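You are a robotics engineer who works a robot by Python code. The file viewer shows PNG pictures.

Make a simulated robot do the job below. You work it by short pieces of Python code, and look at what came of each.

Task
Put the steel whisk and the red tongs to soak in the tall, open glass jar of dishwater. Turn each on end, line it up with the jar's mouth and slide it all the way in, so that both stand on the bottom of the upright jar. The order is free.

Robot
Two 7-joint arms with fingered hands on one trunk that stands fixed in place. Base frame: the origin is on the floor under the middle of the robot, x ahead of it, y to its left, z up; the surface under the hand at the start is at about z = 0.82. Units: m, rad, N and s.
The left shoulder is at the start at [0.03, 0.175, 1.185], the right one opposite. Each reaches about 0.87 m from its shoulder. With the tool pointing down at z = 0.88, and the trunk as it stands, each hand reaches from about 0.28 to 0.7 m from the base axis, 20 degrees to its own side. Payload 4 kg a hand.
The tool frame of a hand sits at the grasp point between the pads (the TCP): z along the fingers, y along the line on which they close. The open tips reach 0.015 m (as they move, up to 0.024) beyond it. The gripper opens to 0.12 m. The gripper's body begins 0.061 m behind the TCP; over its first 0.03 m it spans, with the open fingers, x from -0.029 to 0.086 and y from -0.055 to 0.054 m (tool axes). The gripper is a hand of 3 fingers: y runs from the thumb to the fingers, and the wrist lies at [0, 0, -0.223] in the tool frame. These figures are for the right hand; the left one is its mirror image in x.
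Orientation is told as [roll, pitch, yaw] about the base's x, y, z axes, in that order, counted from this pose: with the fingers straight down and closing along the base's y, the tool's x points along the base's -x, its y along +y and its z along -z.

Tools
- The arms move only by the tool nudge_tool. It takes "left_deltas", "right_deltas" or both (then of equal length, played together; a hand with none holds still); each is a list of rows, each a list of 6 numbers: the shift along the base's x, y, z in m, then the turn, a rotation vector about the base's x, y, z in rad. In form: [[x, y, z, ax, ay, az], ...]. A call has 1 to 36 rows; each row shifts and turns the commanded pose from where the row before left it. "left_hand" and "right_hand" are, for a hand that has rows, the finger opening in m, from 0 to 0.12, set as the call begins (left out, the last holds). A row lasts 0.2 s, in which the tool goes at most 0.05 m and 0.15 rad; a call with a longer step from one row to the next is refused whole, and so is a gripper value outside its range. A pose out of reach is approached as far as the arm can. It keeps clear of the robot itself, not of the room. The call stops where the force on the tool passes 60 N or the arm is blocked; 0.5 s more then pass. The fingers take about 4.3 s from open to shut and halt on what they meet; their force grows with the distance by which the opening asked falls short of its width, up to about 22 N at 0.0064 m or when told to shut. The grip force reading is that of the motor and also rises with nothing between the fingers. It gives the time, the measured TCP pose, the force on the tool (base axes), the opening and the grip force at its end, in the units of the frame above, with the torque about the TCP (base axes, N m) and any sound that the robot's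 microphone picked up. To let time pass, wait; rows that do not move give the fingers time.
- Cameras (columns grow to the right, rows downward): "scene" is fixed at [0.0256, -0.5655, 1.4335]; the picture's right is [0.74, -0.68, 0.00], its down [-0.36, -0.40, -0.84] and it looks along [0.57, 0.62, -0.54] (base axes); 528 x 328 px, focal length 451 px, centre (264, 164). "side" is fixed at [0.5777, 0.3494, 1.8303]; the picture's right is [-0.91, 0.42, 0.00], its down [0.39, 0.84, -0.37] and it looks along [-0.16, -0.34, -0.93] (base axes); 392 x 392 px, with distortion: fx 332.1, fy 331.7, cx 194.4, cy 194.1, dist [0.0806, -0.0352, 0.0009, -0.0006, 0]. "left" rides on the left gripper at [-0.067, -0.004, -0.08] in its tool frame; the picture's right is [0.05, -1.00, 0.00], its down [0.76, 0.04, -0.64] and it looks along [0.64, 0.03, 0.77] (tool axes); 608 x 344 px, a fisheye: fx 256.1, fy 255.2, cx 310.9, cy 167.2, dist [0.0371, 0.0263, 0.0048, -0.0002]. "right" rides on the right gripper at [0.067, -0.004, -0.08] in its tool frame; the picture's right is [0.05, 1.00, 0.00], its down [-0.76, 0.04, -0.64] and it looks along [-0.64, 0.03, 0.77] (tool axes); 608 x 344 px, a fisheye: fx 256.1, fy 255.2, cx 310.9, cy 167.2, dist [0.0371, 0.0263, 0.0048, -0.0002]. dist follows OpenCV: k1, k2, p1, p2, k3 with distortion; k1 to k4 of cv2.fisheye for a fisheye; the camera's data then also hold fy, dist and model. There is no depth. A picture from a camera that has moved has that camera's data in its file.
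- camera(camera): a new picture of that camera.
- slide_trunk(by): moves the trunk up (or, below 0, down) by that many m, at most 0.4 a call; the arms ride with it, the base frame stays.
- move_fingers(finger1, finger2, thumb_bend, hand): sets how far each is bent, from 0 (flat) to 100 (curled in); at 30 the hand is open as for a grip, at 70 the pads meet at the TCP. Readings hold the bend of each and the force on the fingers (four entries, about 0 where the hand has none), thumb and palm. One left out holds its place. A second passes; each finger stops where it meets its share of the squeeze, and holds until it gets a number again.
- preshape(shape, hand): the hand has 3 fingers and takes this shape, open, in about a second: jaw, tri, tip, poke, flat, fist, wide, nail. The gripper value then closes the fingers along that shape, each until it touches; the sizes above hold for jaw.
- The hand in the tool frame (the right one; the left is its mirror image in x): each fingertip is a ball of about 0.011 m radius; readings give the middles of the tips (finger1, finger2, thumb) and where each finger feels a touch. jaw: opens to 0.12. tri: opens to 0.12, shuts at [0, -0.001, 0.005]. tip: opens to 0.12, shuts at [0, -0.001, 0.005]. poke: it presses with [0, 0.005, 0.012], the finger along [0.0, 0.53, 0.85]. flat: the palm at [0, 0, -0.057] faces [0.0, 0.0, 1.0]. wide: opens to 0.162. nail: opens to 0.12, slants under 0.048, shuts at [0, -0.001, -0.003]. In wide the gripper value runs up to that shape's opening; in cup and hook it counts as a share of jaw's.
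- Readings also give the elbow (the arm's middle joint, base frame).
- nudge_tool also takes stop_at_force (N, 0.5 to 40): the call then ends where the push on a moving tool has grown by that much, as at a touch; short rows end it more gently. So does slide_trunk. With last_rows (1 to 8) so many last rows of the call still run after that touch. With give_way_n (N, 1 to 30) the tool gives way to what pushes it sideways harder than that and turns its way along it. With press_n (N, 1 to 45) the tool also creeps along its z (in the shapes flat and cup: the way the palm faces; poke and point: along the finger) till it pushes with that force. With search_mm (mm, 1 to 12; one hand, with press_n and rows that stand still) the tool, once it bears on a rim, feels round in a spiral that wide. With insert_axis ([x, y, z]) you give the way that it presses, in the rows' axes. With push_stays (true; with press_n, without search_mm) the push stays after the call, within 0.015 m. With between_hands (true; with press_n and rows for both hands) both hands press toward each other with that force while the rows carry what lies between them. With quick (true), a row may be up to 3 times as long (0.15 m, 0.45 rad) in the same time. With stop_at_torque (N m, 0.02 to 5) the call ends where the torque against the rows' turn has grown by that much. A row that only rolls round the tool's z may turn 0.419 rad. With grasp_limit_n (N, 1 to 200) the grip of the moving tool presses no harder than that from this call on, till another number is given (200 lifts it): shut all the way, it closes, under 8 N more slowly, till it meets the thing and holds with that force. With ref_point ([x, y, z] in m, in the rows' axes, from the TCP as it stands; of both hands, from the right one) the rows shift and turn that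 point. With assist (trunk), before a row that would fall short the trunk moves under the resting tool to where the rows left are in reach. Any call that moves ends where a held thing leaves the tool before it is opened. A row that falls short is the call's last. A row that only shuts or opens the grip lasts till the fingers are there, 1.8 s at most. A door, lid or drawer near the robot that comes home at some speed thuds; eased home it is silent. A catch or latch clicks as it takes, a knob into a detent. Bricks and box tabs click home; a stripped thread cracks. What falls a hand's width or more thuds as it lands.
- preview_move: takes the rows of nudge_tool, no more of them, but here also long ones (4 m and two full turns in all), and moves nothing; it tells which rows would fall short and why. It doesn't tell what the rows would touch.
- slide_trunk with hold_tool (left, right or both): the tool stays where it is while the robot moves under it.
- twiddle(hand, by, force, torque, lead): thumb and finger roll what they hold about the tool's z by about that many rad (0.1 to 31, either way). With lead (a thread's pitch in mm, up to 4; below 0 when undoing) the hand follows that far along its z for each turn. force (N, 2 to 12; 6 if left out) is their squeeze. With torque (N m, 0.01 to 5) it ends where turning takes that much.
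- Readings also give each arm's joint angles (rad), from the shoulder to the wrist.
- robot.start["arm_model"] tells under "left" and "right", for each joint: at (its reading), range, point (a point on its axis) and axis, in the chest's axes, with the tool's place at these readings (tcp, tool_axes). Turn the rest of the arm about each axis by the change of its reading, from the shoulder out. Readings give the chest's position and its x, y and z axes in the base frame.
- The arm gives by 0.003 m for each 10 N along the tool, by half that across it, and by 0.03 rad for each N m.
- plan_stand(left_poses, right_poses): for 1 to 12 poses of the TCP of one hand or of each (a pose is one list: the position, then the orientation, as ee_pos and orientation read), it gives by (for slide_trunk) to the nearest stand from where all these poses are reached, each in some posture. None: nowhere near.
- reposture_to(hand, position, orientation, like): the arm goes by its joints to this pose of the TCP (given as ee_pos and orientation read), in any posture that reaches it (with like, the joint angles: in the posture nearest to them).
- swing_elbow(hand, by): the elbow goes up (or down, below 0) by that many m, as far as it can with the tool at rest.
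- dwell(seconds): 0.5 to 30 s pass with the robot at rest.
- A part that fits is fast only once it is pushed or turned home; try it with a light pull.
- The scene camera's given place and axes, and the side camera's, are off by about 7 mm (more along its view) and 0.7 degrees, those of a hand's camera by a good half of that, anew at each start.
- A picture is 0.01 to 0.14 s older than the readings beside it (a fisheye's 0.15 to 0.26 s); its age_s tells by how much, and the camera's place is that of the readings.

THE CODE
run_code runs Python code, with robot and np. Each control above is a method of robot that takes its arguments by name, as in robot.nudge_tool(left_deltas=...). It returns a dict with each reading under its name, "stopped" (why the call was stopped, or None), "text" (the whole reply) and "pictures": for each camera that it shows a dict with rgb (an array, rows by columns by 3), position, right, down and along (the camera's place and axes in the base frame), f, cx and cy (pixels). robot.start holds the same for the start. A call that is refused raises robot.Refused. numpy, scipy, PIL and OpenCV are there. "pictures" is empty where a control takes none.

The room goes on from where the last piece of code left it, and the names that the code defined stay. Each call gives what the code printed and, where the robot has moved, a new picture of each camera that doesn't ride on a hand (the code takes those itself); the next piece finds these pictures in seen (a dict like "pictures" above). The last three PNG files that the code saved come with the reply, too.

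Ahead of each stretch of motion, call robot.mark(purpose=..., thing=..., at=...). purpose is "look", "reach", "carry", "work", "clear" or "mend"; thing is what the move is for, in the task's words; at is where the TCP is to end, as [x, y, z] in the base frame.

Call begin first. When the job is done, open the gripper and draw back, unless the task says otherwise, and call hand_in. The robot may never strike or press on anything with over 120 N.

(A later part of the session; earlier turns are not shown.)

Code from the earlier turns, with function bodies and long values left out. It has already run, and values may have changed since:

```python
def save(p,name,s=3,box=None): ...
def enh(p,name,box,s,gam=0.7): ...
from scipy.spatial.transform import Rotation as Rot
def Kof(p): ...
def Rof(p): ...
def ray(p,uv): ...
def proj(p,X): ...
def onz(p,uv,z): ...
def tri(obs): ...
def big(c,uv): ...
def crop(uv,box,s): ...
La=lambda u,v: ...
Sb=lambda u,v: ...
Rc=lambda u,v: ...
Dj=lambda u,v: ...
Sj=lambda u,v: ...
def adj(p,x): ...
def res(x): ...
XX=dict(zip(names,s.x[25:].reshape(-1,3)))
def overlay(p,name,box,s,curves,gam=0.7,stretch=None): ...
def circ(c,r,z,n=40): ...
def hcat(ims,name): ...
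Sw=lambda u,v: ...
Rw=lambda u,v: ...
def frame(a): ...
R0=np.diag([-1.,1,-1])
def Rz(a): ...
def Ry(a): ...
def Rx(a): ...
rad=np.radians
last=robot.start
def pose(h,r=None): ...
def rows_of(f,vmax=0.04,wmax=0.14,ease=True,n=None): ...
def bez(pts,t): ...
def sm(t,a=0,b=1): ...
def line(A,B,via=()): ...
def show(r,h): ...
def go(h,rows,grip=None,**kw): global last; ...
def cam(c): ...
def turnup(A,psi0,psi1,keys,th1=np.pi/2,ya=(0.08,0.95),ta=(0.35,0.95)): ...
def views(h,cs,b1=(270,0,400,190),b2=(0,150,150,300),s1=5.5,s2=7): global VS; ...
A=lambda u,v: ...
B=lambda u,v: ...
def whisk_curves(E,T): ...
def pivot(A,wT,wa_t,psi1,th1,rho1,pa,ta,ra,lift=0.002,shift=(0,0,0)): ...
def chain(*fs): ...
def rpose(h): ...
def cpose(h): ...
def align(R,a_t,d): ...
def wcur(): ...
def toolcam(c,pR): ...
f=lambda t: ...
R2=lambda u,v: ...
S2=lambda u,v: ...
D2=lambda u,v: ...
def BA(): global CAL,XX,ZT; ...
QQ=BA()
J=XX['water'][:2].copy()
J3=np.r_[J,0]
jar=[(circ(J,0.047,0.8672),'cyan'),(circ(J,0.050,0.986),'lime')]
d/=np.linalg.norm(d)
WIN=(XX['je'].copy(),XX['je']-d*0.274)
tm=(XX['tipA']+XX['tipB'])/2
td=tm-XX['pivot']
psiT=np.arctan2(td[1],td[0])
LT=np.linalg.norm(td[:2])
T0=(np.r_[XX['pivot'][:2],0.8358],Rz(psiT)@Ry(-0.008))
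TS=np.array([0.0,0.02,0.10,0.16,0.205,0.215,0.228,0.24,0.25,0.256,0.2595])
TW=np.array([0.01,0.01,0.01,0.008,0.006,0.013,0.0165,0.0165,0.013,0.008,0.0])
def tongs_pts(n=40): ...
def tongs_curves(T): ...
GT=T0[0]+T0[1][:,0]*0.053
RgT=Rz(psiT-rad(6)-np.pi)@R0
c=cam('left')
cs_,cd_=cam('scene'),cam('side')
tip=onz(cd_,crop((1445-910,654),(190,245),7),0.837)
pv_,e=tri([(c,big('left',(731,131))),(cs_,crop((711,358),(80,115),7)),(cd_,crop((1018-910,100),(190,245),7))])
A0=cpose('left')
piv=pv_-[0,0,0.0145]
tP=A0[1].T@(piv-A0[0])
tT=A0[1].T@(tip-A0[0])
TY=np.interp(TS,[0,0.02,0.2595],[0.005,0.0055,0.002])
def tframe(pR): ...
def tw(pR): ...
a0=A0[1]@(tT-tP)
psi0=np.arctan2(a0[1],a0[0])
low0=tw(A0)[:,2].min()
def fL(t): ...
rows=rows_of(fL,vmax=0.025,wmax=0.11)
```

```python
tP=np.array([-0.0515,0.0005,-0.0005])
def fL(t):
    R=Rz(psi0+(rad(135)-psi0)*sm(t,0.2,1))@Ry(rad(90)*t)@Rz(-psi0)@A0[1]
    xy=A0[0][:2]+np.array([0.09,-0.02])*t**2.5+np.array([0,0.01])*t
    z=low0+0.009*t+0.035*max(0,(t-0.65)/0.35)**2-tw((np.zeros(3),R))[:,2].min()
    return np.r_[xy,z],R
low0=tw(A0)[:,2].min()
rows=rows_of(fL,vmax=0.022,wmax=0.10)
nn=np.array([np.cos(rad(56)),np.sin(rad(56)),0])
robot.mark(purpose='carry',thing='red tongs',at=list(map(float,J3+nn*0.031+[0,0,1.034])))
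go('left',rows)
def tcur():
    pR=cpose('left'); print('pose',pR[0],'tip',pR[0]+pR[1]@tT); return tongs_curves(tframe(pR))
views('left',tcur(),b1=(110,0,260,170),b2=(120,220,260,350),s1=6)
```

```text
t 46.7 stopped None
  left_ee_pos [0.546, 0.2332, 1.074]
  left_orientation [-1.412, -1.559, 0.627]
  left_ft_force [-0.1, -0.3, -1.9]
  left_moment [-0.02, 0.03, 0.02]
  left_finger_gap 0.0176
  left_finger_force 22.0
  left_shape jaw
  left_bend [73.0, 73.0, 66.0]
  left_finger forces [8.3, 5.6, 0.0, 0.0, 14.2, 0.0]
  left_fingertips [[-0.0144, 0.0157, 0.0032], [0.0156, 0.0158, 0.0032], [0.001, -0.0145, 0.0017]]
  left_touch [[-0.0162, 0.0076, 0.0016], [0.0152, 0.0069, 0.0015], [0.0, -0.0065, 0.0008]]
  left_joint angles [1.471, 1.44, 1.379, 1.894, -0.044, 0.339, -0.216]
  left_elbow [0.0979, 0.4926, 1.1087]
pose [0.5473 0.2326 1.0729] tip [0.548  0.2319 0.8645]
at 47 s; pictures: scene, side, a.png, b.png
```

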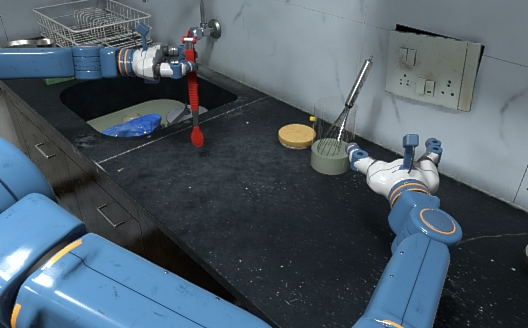

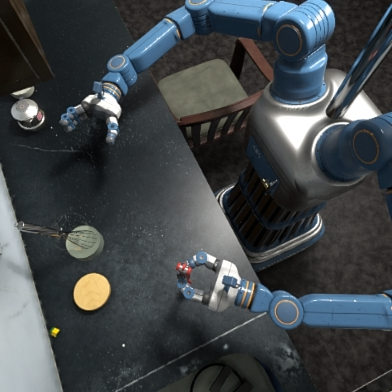

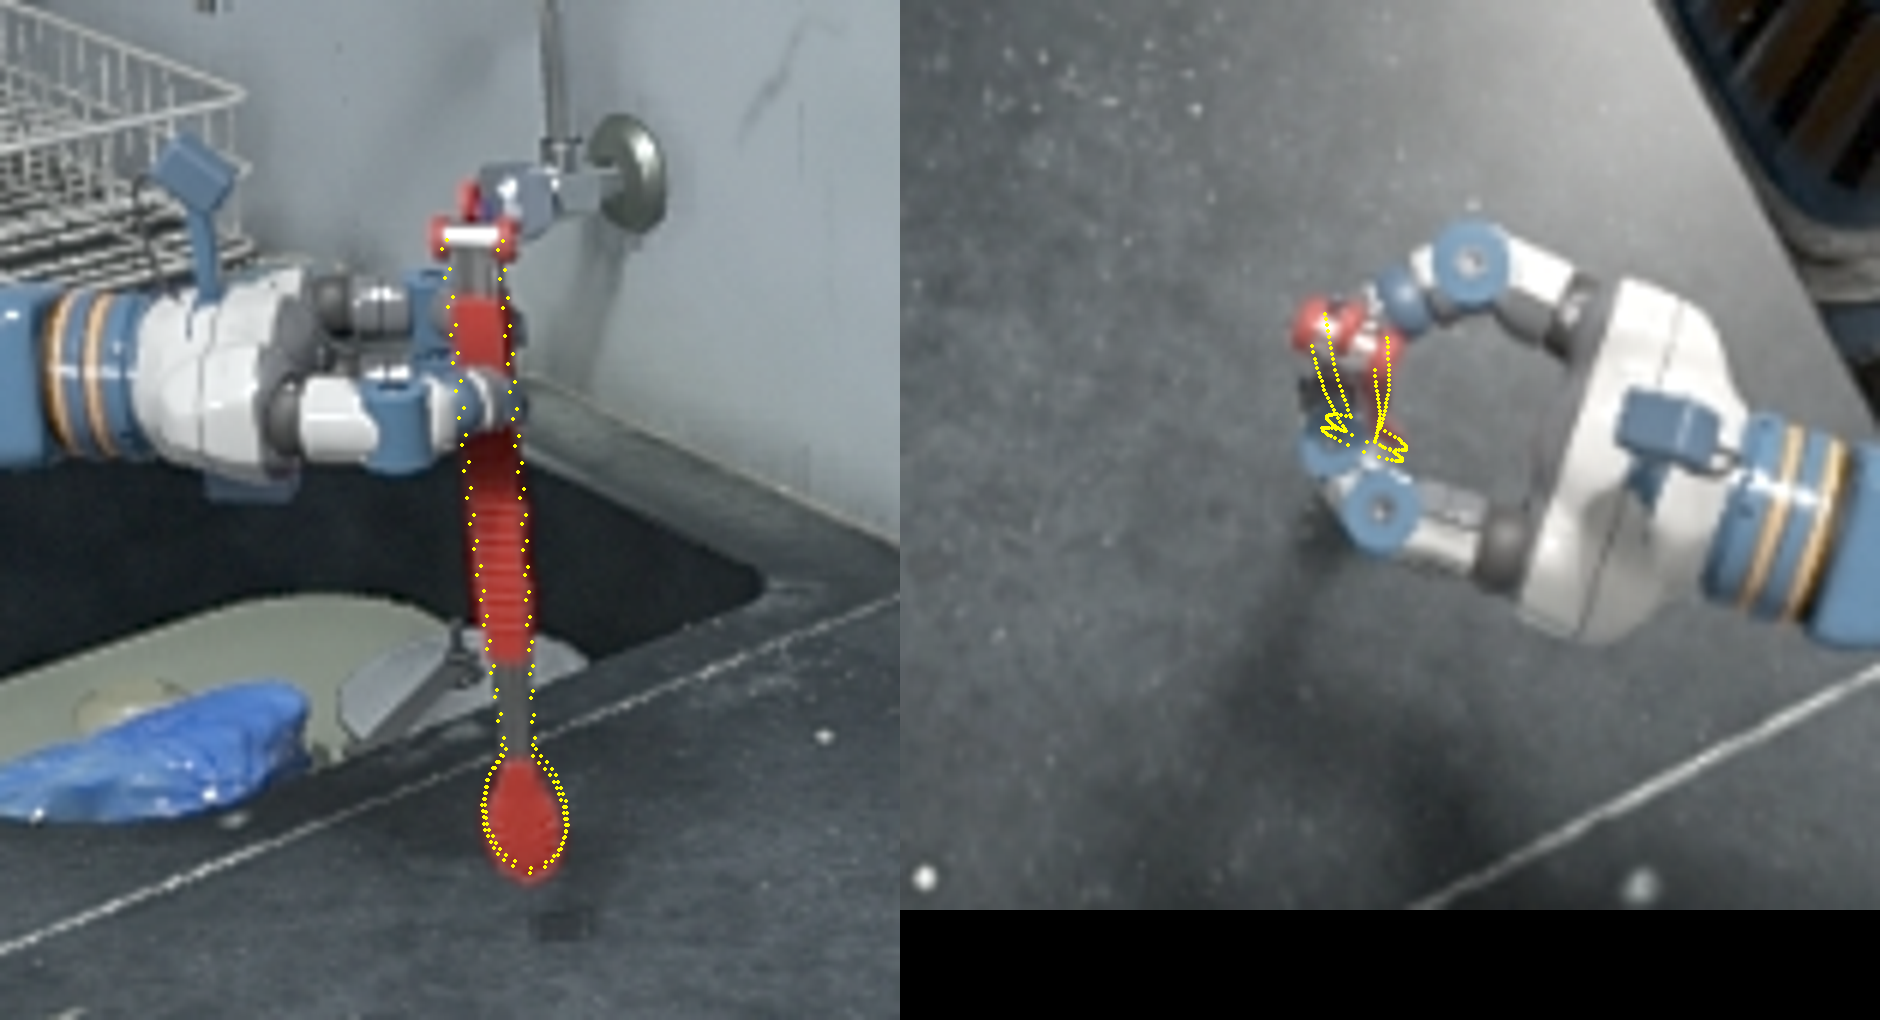

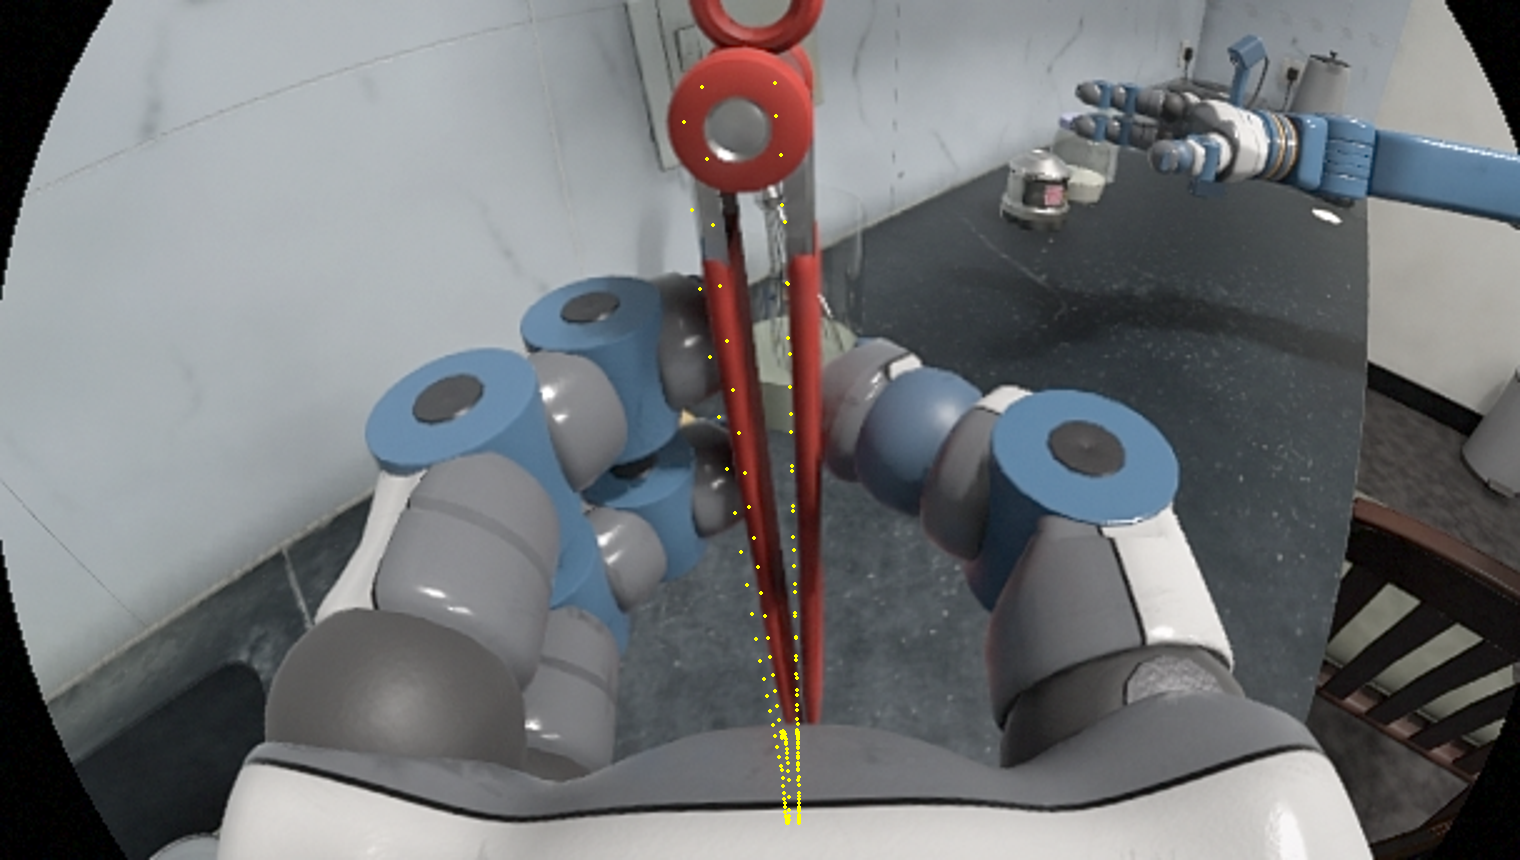

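```python
tT[1]=-0.003; tP[1]=0.0; ta_t=(tT-tP)/np.linalg.norm(tT-tP)
RjL=align(Rz(rad(-34))@Ry(rad(-90))@R0,ta_t,np.array([0,0,-1.])); print(RjL)
top=J3+nn*0.031+[0,0,1.008]-RjL@tT
now=cpose('left')
f=line(now,(top,RjL),via=[[0.60,0.19,1.19],[0.70,0.10,1.235]])
for t in np.linspace(0,1,9):
    p,R=f(t); tip=p+R@tT; print(tip,round(np.linalg.norm(tip[:2]-J),3))
rows=rows_of(f,vmax=0.033); pv=robot.preview_move(left_deltas=rows+[[0,0,-0.19,0,0,0]])['text']; print(len(rows),pv,Rot.from_matrix(RjL@now[1].T).magnitude())
if 'every row' in pv and Rot.from_matrix(RjL@now[1].T).magnitude()<0.4:
    go('left',rows)
    cs=tcur()+jar+whisk_curves(*WIN)
    views('left',cs,b1=(270,0,400,190),b2=(0,170,130,310),s1=5.5)
    overlay(cam('right'),'c.png',(190,0,350,190),6,cs)
```

```text
[[-0.0006  0.5592  0.829 ]
 [ 0.0143  0.829  -0.5591]
 [-0.9999  0.0115 -0.0085]]
[0.5443 0.2282 0.8646] 0.326
[0.5666 0.2106 0.9051] 0.298
[0.5926 0.1892 0.939 ] 0.265
[0.6217 0.1648 0.9663] 0.227
[0.6532 0.1381 0.9872] 0.186
[0.6866 0.1097 1.0017] 0.143
[0.721  0.0803 1.0099] 0.099
[0.756  0.0506 1.012 ] 0.058
[0.7907 0.0214 1.008 ] 0.031
13 every row is in reach
left fingertips at the last pose, as now bent (base frame): [[0.8, 0.035, 1.043], [0.801, 0.036, 1.013], [0.782, 0.011, 1.028]] 0.19218139688157354
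t 49.8 stopped None
  left_ee_pos [0.7903, 0.0253, 1.2174]
  left_orientation [1.569, -1.559, -2.159]
  left_ft_force [0.0, -1.2, -0.9]
  left_moment [-0.01, -0.04, 0.0]
  left_finger_gap 0.0167
  left_finger_force 22.0
  left_shape jaw
  left_bend [73.0, 73.0, 66.0]
  left_finger forces [8.7, 5.7, 0.1, 0.0, 14.6, 0.0]
  left_fingertips [[-0.0144, 0.0157, 0.0032], [0.0146, 0.0144, 0.0024], [0.0002, -0.0165, 0.001]]
  left_touch [[-0.0168, 0.0077, 0.0024], [0.0155, 0.0072, 0.0015], [0.0006, -0.007, 0.0009]]
  left_joint angles [0.45, 1.318, 1.216, 1.15, 0.113, -0.052, -0.028]
  left_elbow [0.3391, 0.304, 1.213]
pose [0.7914 0.0244 1.2165] tip [0.7925 0.0233 1.0081]
at 50 s; pictures: scene, side, a.png, b.png, c.png
```

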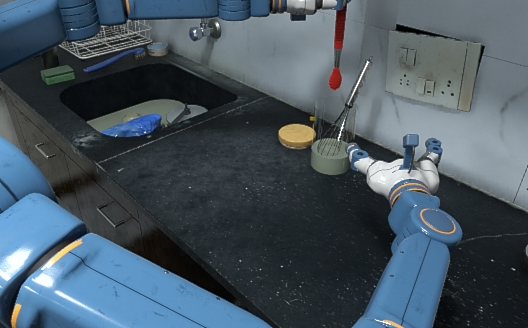

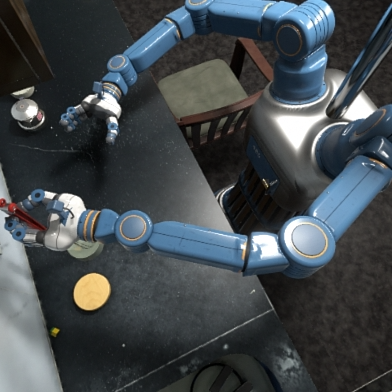

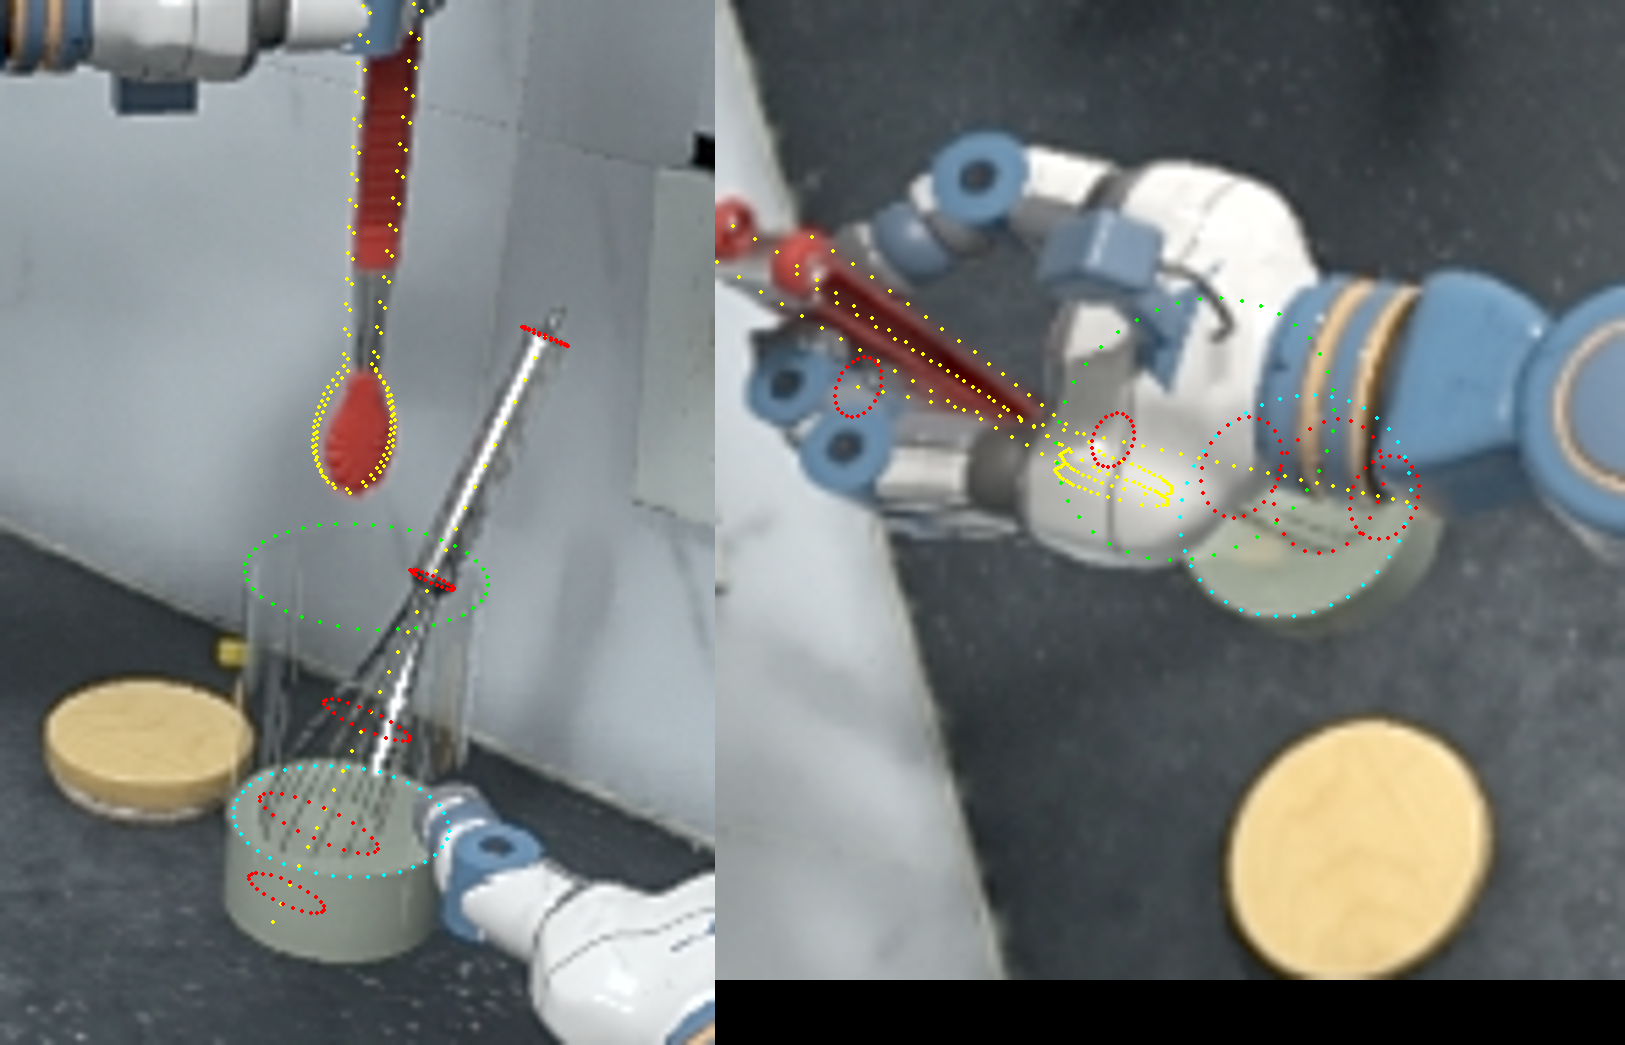

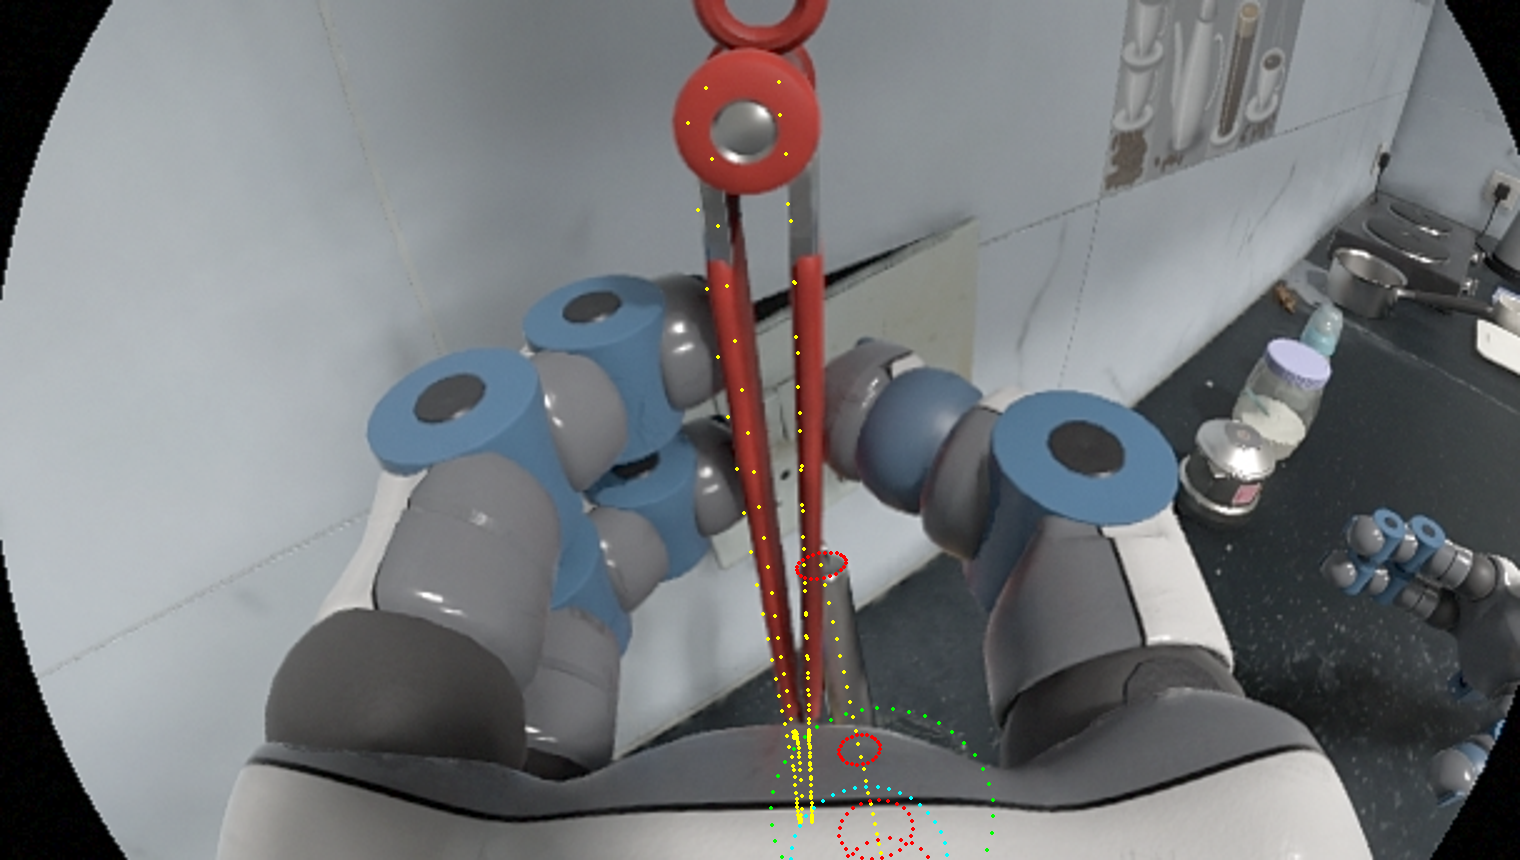

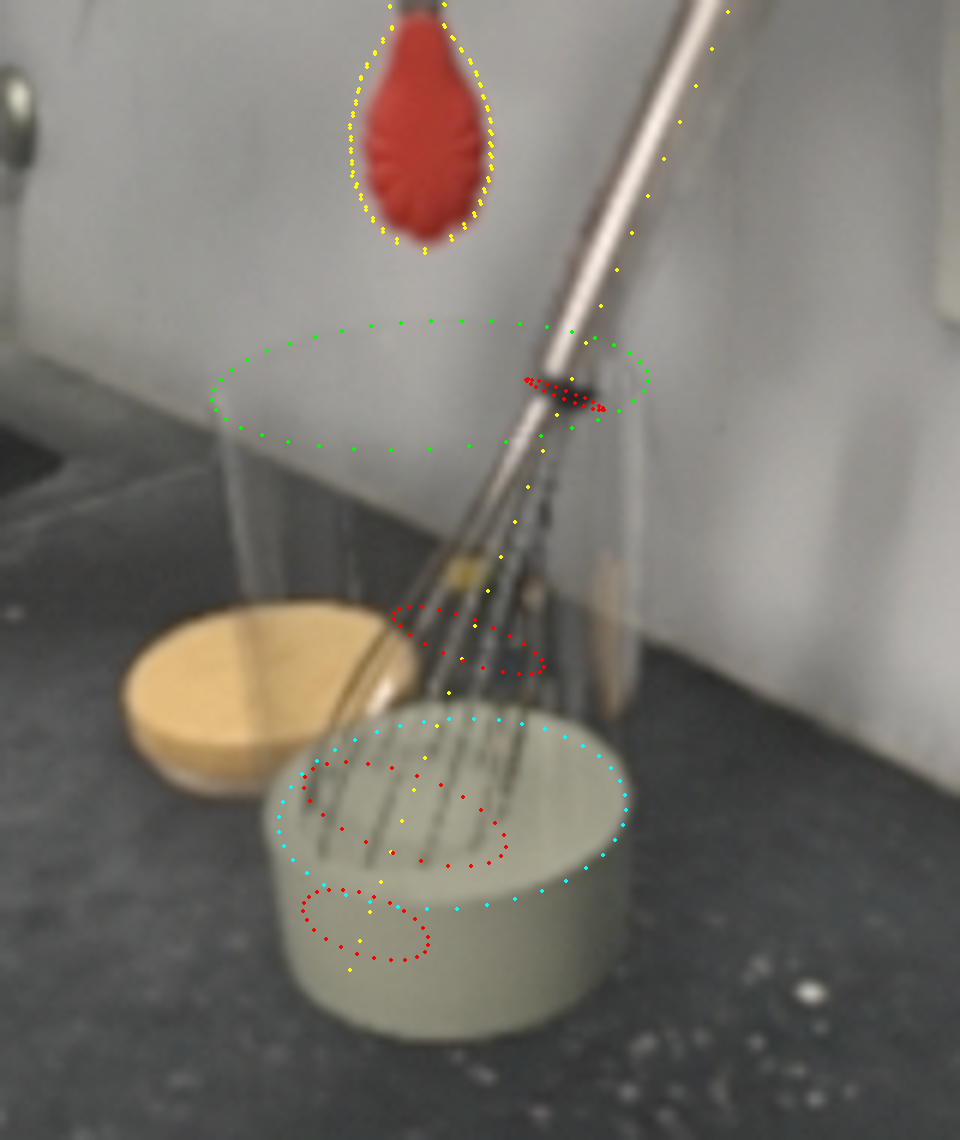

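```python
now=cpose('left'); tip0=now[0]+now[1]@tT
dxy=(J3+nn*0.0295-tip0)*[1,1,0]; print(dxy)
dz=0.84-tip0[2]
f=lambda t:(now[0]+dxy*sm(t,0,0.12)+[0,0,dz*t],now[1])
go('left',rows_of(f,vmax=0.018))
cs=tcur()+jar+whisk_curves(*WIN)
views('left',cs,b1=(270,0,400,190),b2=(0,170,130,310),s1=5.5)
overlay(cam('right'),'c.png',(190,0,350,190),6,cs)
```

```text
[-0.0026 -0.0032 -0.    ]
t 52.5 stopped None
  left_ee_pos [0.7869, 0.0197, 1.0498]
  left_orientation [1.618, -1.559, -2.208]
  left_ft_force [-0.2, -0.8, -1.2]
  left_moment [-0.01, 0.0, 0.0]
  left_finger_gap 0.016
  left_finger_force 21.6
  left_shape jaw
  left_bend [73.0, 73.0, 66.0]
  left_finger forces [8.7, 6.1, 0.0, 0.1, 15.1, 0.1]
  left_fingertips [[-0.0144, 0.0157, 0.0032], [0.0146, 0.0144, 0.0024], [0.0002, -0.0165, 0.001]]
  left_touch [[-0.0144, 0.0081, 0.0032], [0.0144, 0.0068, 0.0021], [-0.0005, -0.0069, 0.0031]]
  left_joint angles [0.555, 1.785, 1.47, 1.07, -0.197, 0.023, -0.257]
  left_elbow [0.325, 0.2818, 1.0653]
pose [0.7885 0.0189 1.0498] tip [0.7895 0.0177 0.8414]
at 52 s; pictures: scene, side, a.png, b.png, c.png
```

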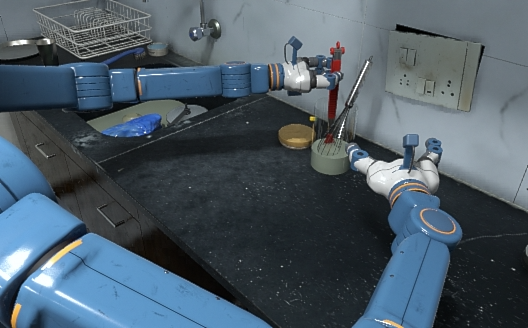

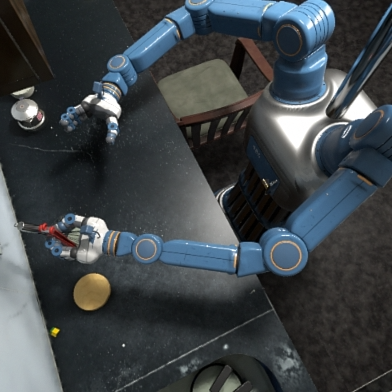

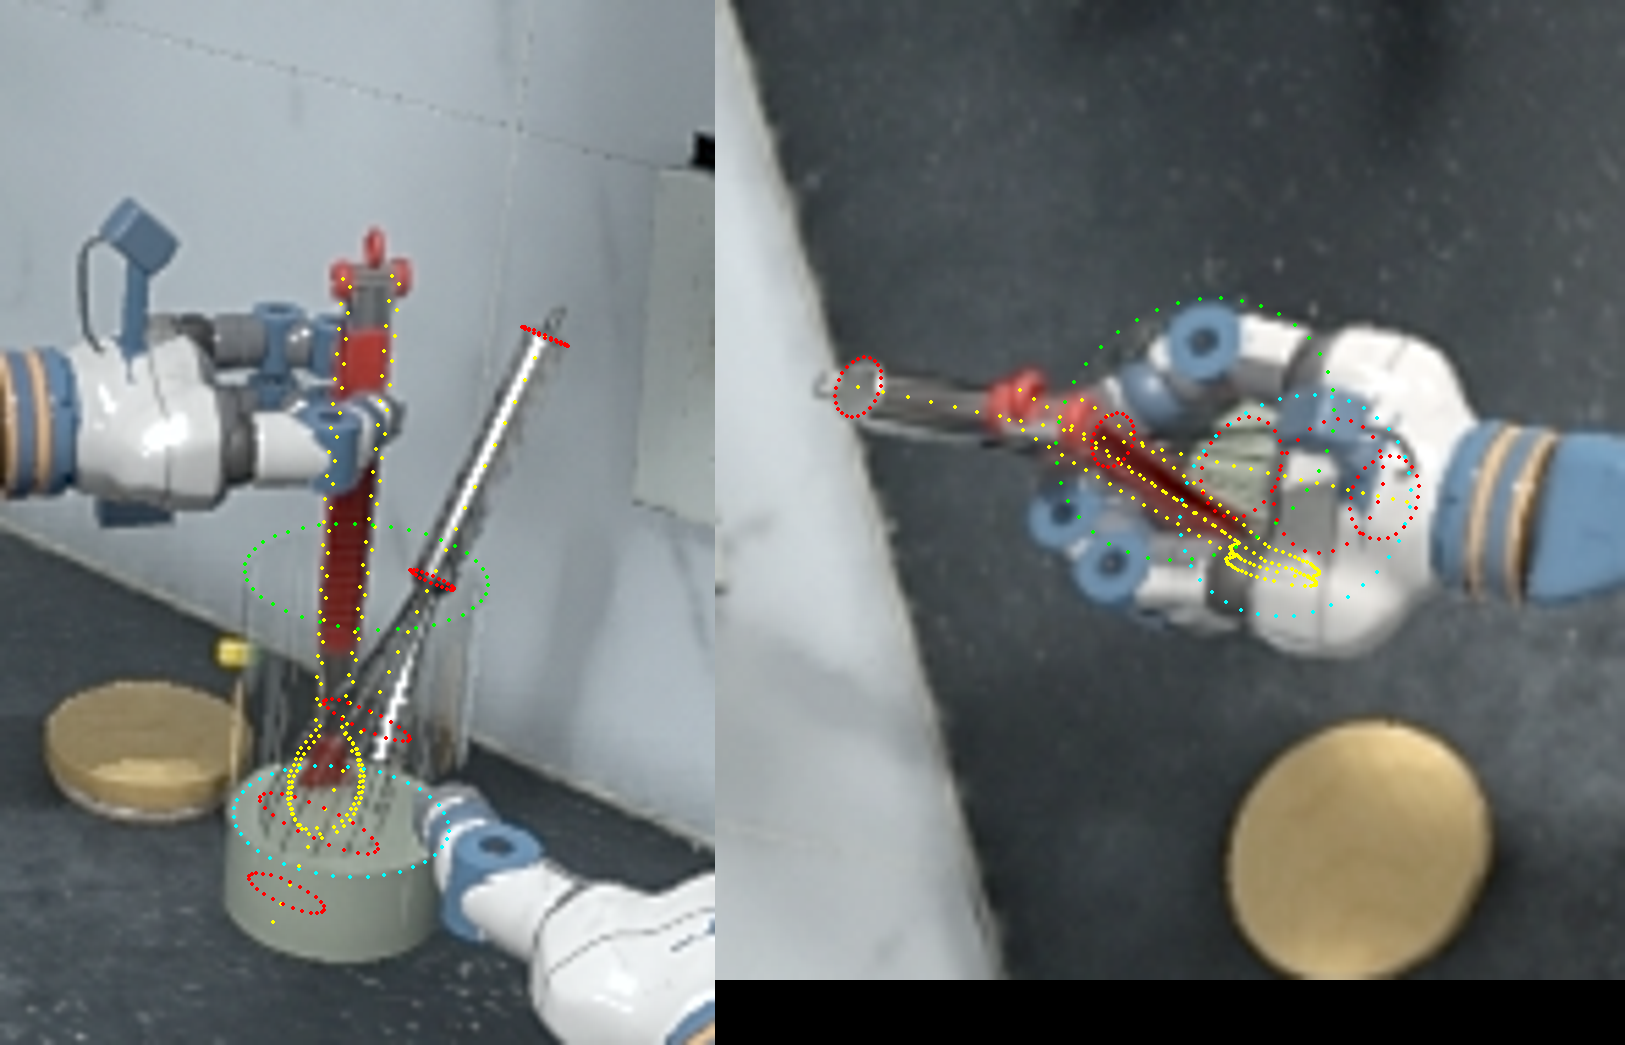

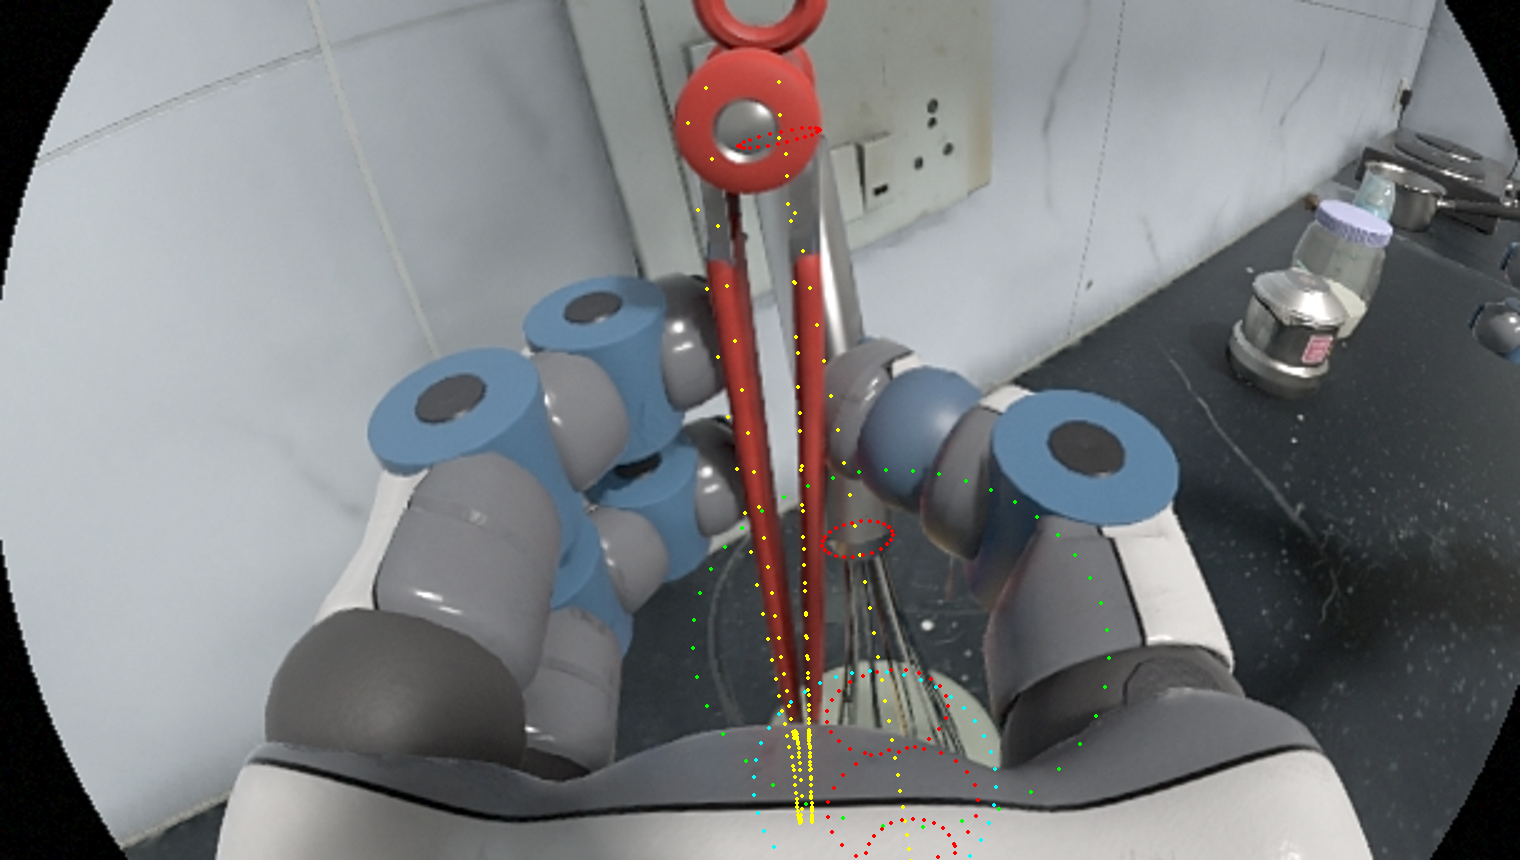

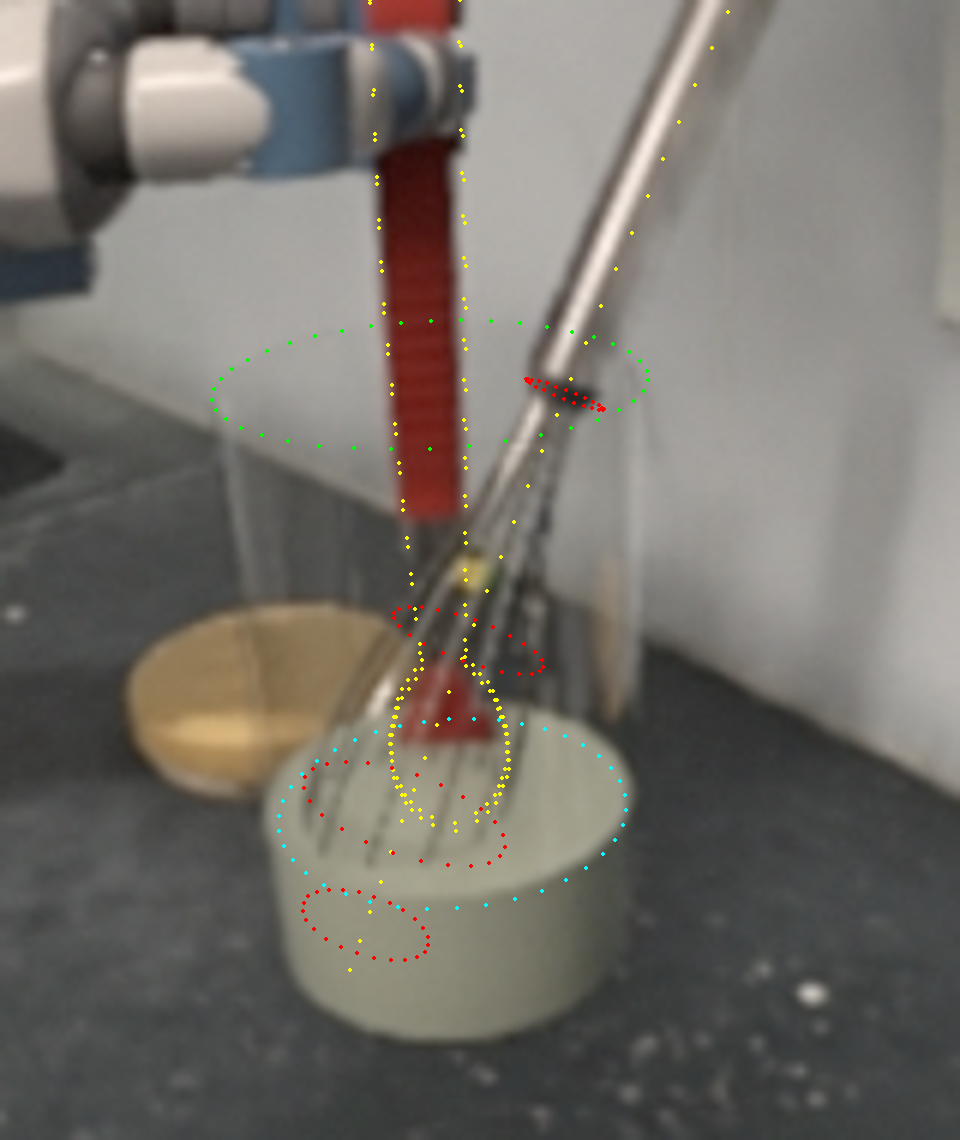

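```python
go('left',[[0.0002,0.0003,-0.003,0,0,0]]*7,stop_at_force=2.0)
cs=tcur()+jar+whisk_curves(*WIN)
hcat([overlay(cam('right'),None,(190,0,350,190),5,cs),overlay(cam('scene'),None,(270,0,400,190),5,cs)],'a.png')
```

```text
t 54.3 stopped stopped in row 7 (left hand): the force on the tool changed by as much as was asked; the commanded pose now lies on the row's line, as far along as the tool got
  left_ee_pos [0.7883, 0.0205, 1.0362]
  left_orientation [1.555, -1.559, -2.141]
  left_ft_force [-0.4, -0.1, -0.8]
  left_moment [-0.01, 0.01, 0.0]
  left_finger_gap 0.0149
  left_finger_force 21.9
  left_shape jaw
  left_bend [73.0, 73.0, 66.0]
  left_finger forces [8.4, 6.1, 0.1, 0.0, 14.7, 0.0]
  left_fingertips [[-0.0144, 0.0157, 0.0032], [0.0146, 0.0144, 0.0024], [0.0, -0.0158, 0.0021]]
  left_touch [[-0.0146, 0.0079, 0.0026], [0.0151, 0.0075, 0.0032], [0.0001, -0.0074, 0.0017]]
  left_joint angles [0.552, 1.824, 1.497, 1.031, -0.218, 0.052, -0.283]
  left_elbow [0.3241, 0.275, 1.054]
pose [0.788  0.0195 1.0349] tip [0.789  0.0182 0.8265]
at 54 s; pictures: scene, side, a.png
```

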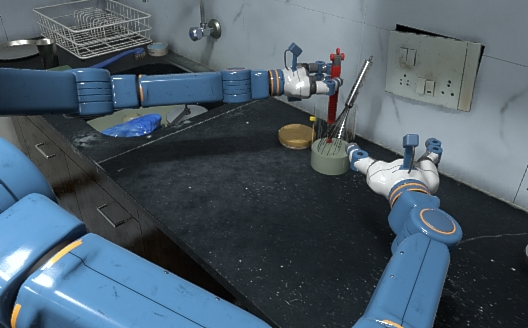

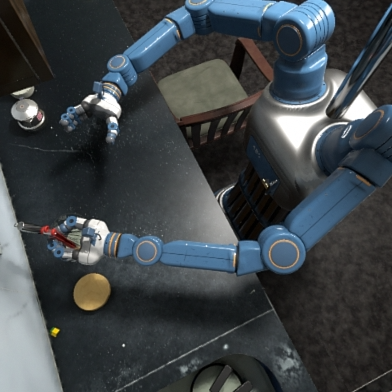

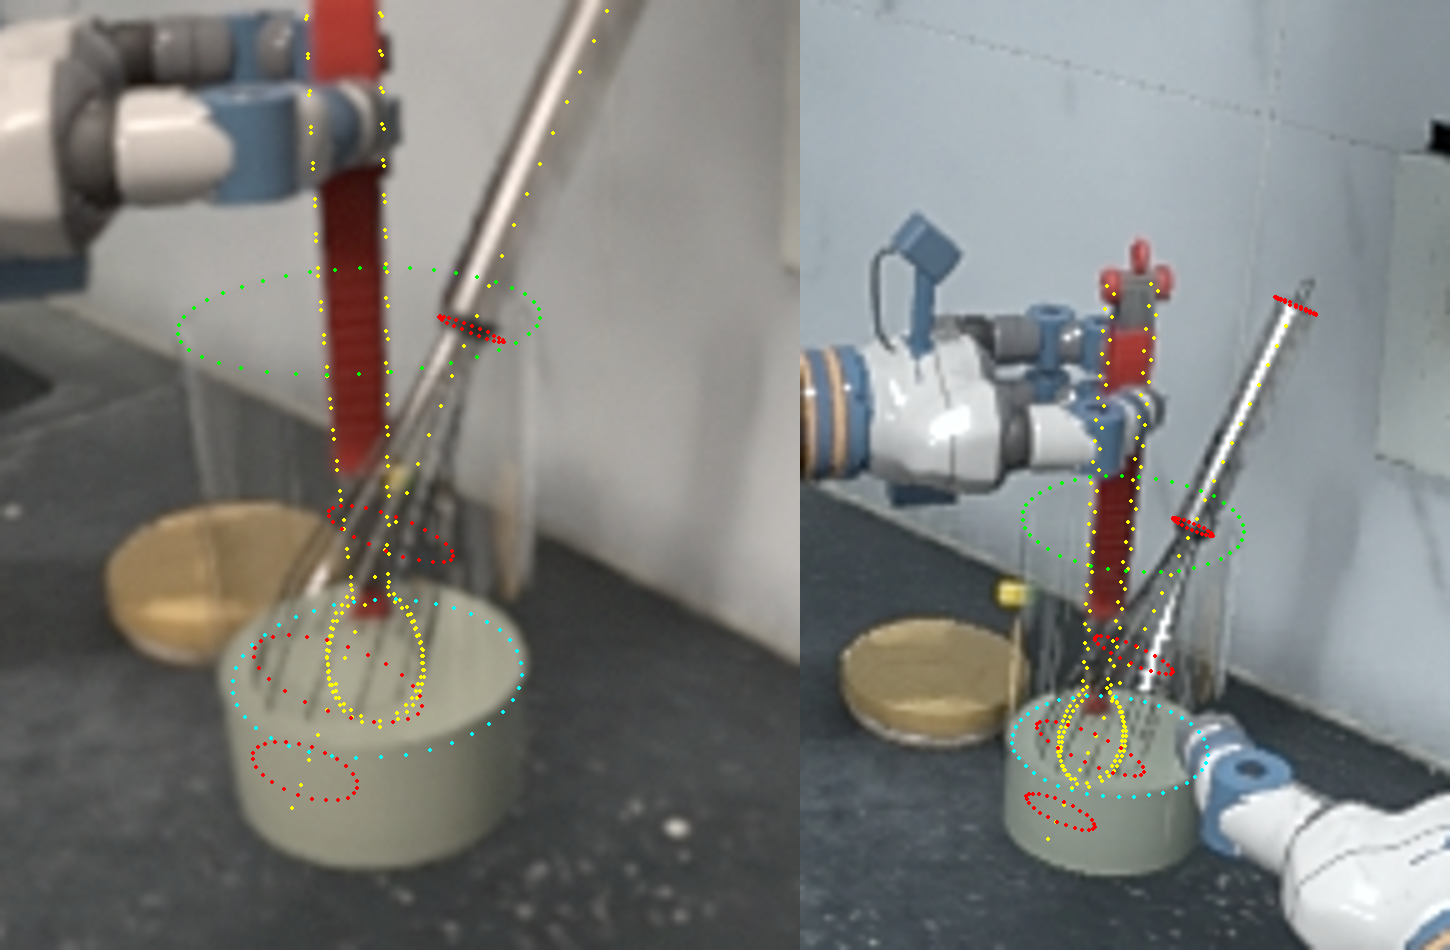

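```python
robot.mark(purpose='clear',thing='red tongs',at=[0.63,0.15,1.07])
go('left',[[0,0,0,0,0,0]],grip=0.075)
print([l for l in last['text'].split('\n') if not l.startswith(('left_','right_'))])
views('left',jar,b1=(270,0,400,190),b2=(0,170,130,310),s1=5.5)
overlay(cam('right'),'c.png',(190,0,350,190),6,jar)
```

```text
t 56.0 stopped None
  left_ee_pos [0.7884, 0.0205, 1.0364]
  left_orientation [1.6, -1.558, -2.189]
  left_ft_force [-0.4, -0.3, -0.3]
  left_mean force [0.19, 0.1, -0.17]
  left_moment [-0.02, 0.01, 0.01]
  left_finger_gap 0.0734
  left_finger_force 0.1
  left_shape jaw
  left_bend [45.0, 45.0, 45.0]
  left_finger forces [0.1, 0.0, 0.0, 0.0, 0.1, 0.1]
  left_fingertips [[-0.0143, 0.0483, 0.0039], [0.0147, 0.047, 0.0045], [0.0, -0.0483, 0.003]]
  left_joint angles [0.552, 1.824, 1.499, 1.031, -0.218, 0.052, -0.283]
  left_elbow [0.3241, 0.275, 1.054]
['time: 56.0', "left joints allow a turn about the tool's z of: [3.665, -4.538]", 'trunk travel left (down, up): [-0.247, 0.293]', 'chest position: [-0.0001, 0.0005, 1.1847]', 'chest axes: [[1.0, 0.0, -0.0005], [0.0, 1.0, 0.0], [0.0005, 0.0, 1.0]]']
at 56 s; pictures: scene, side, a.png, b.png, c.png
```

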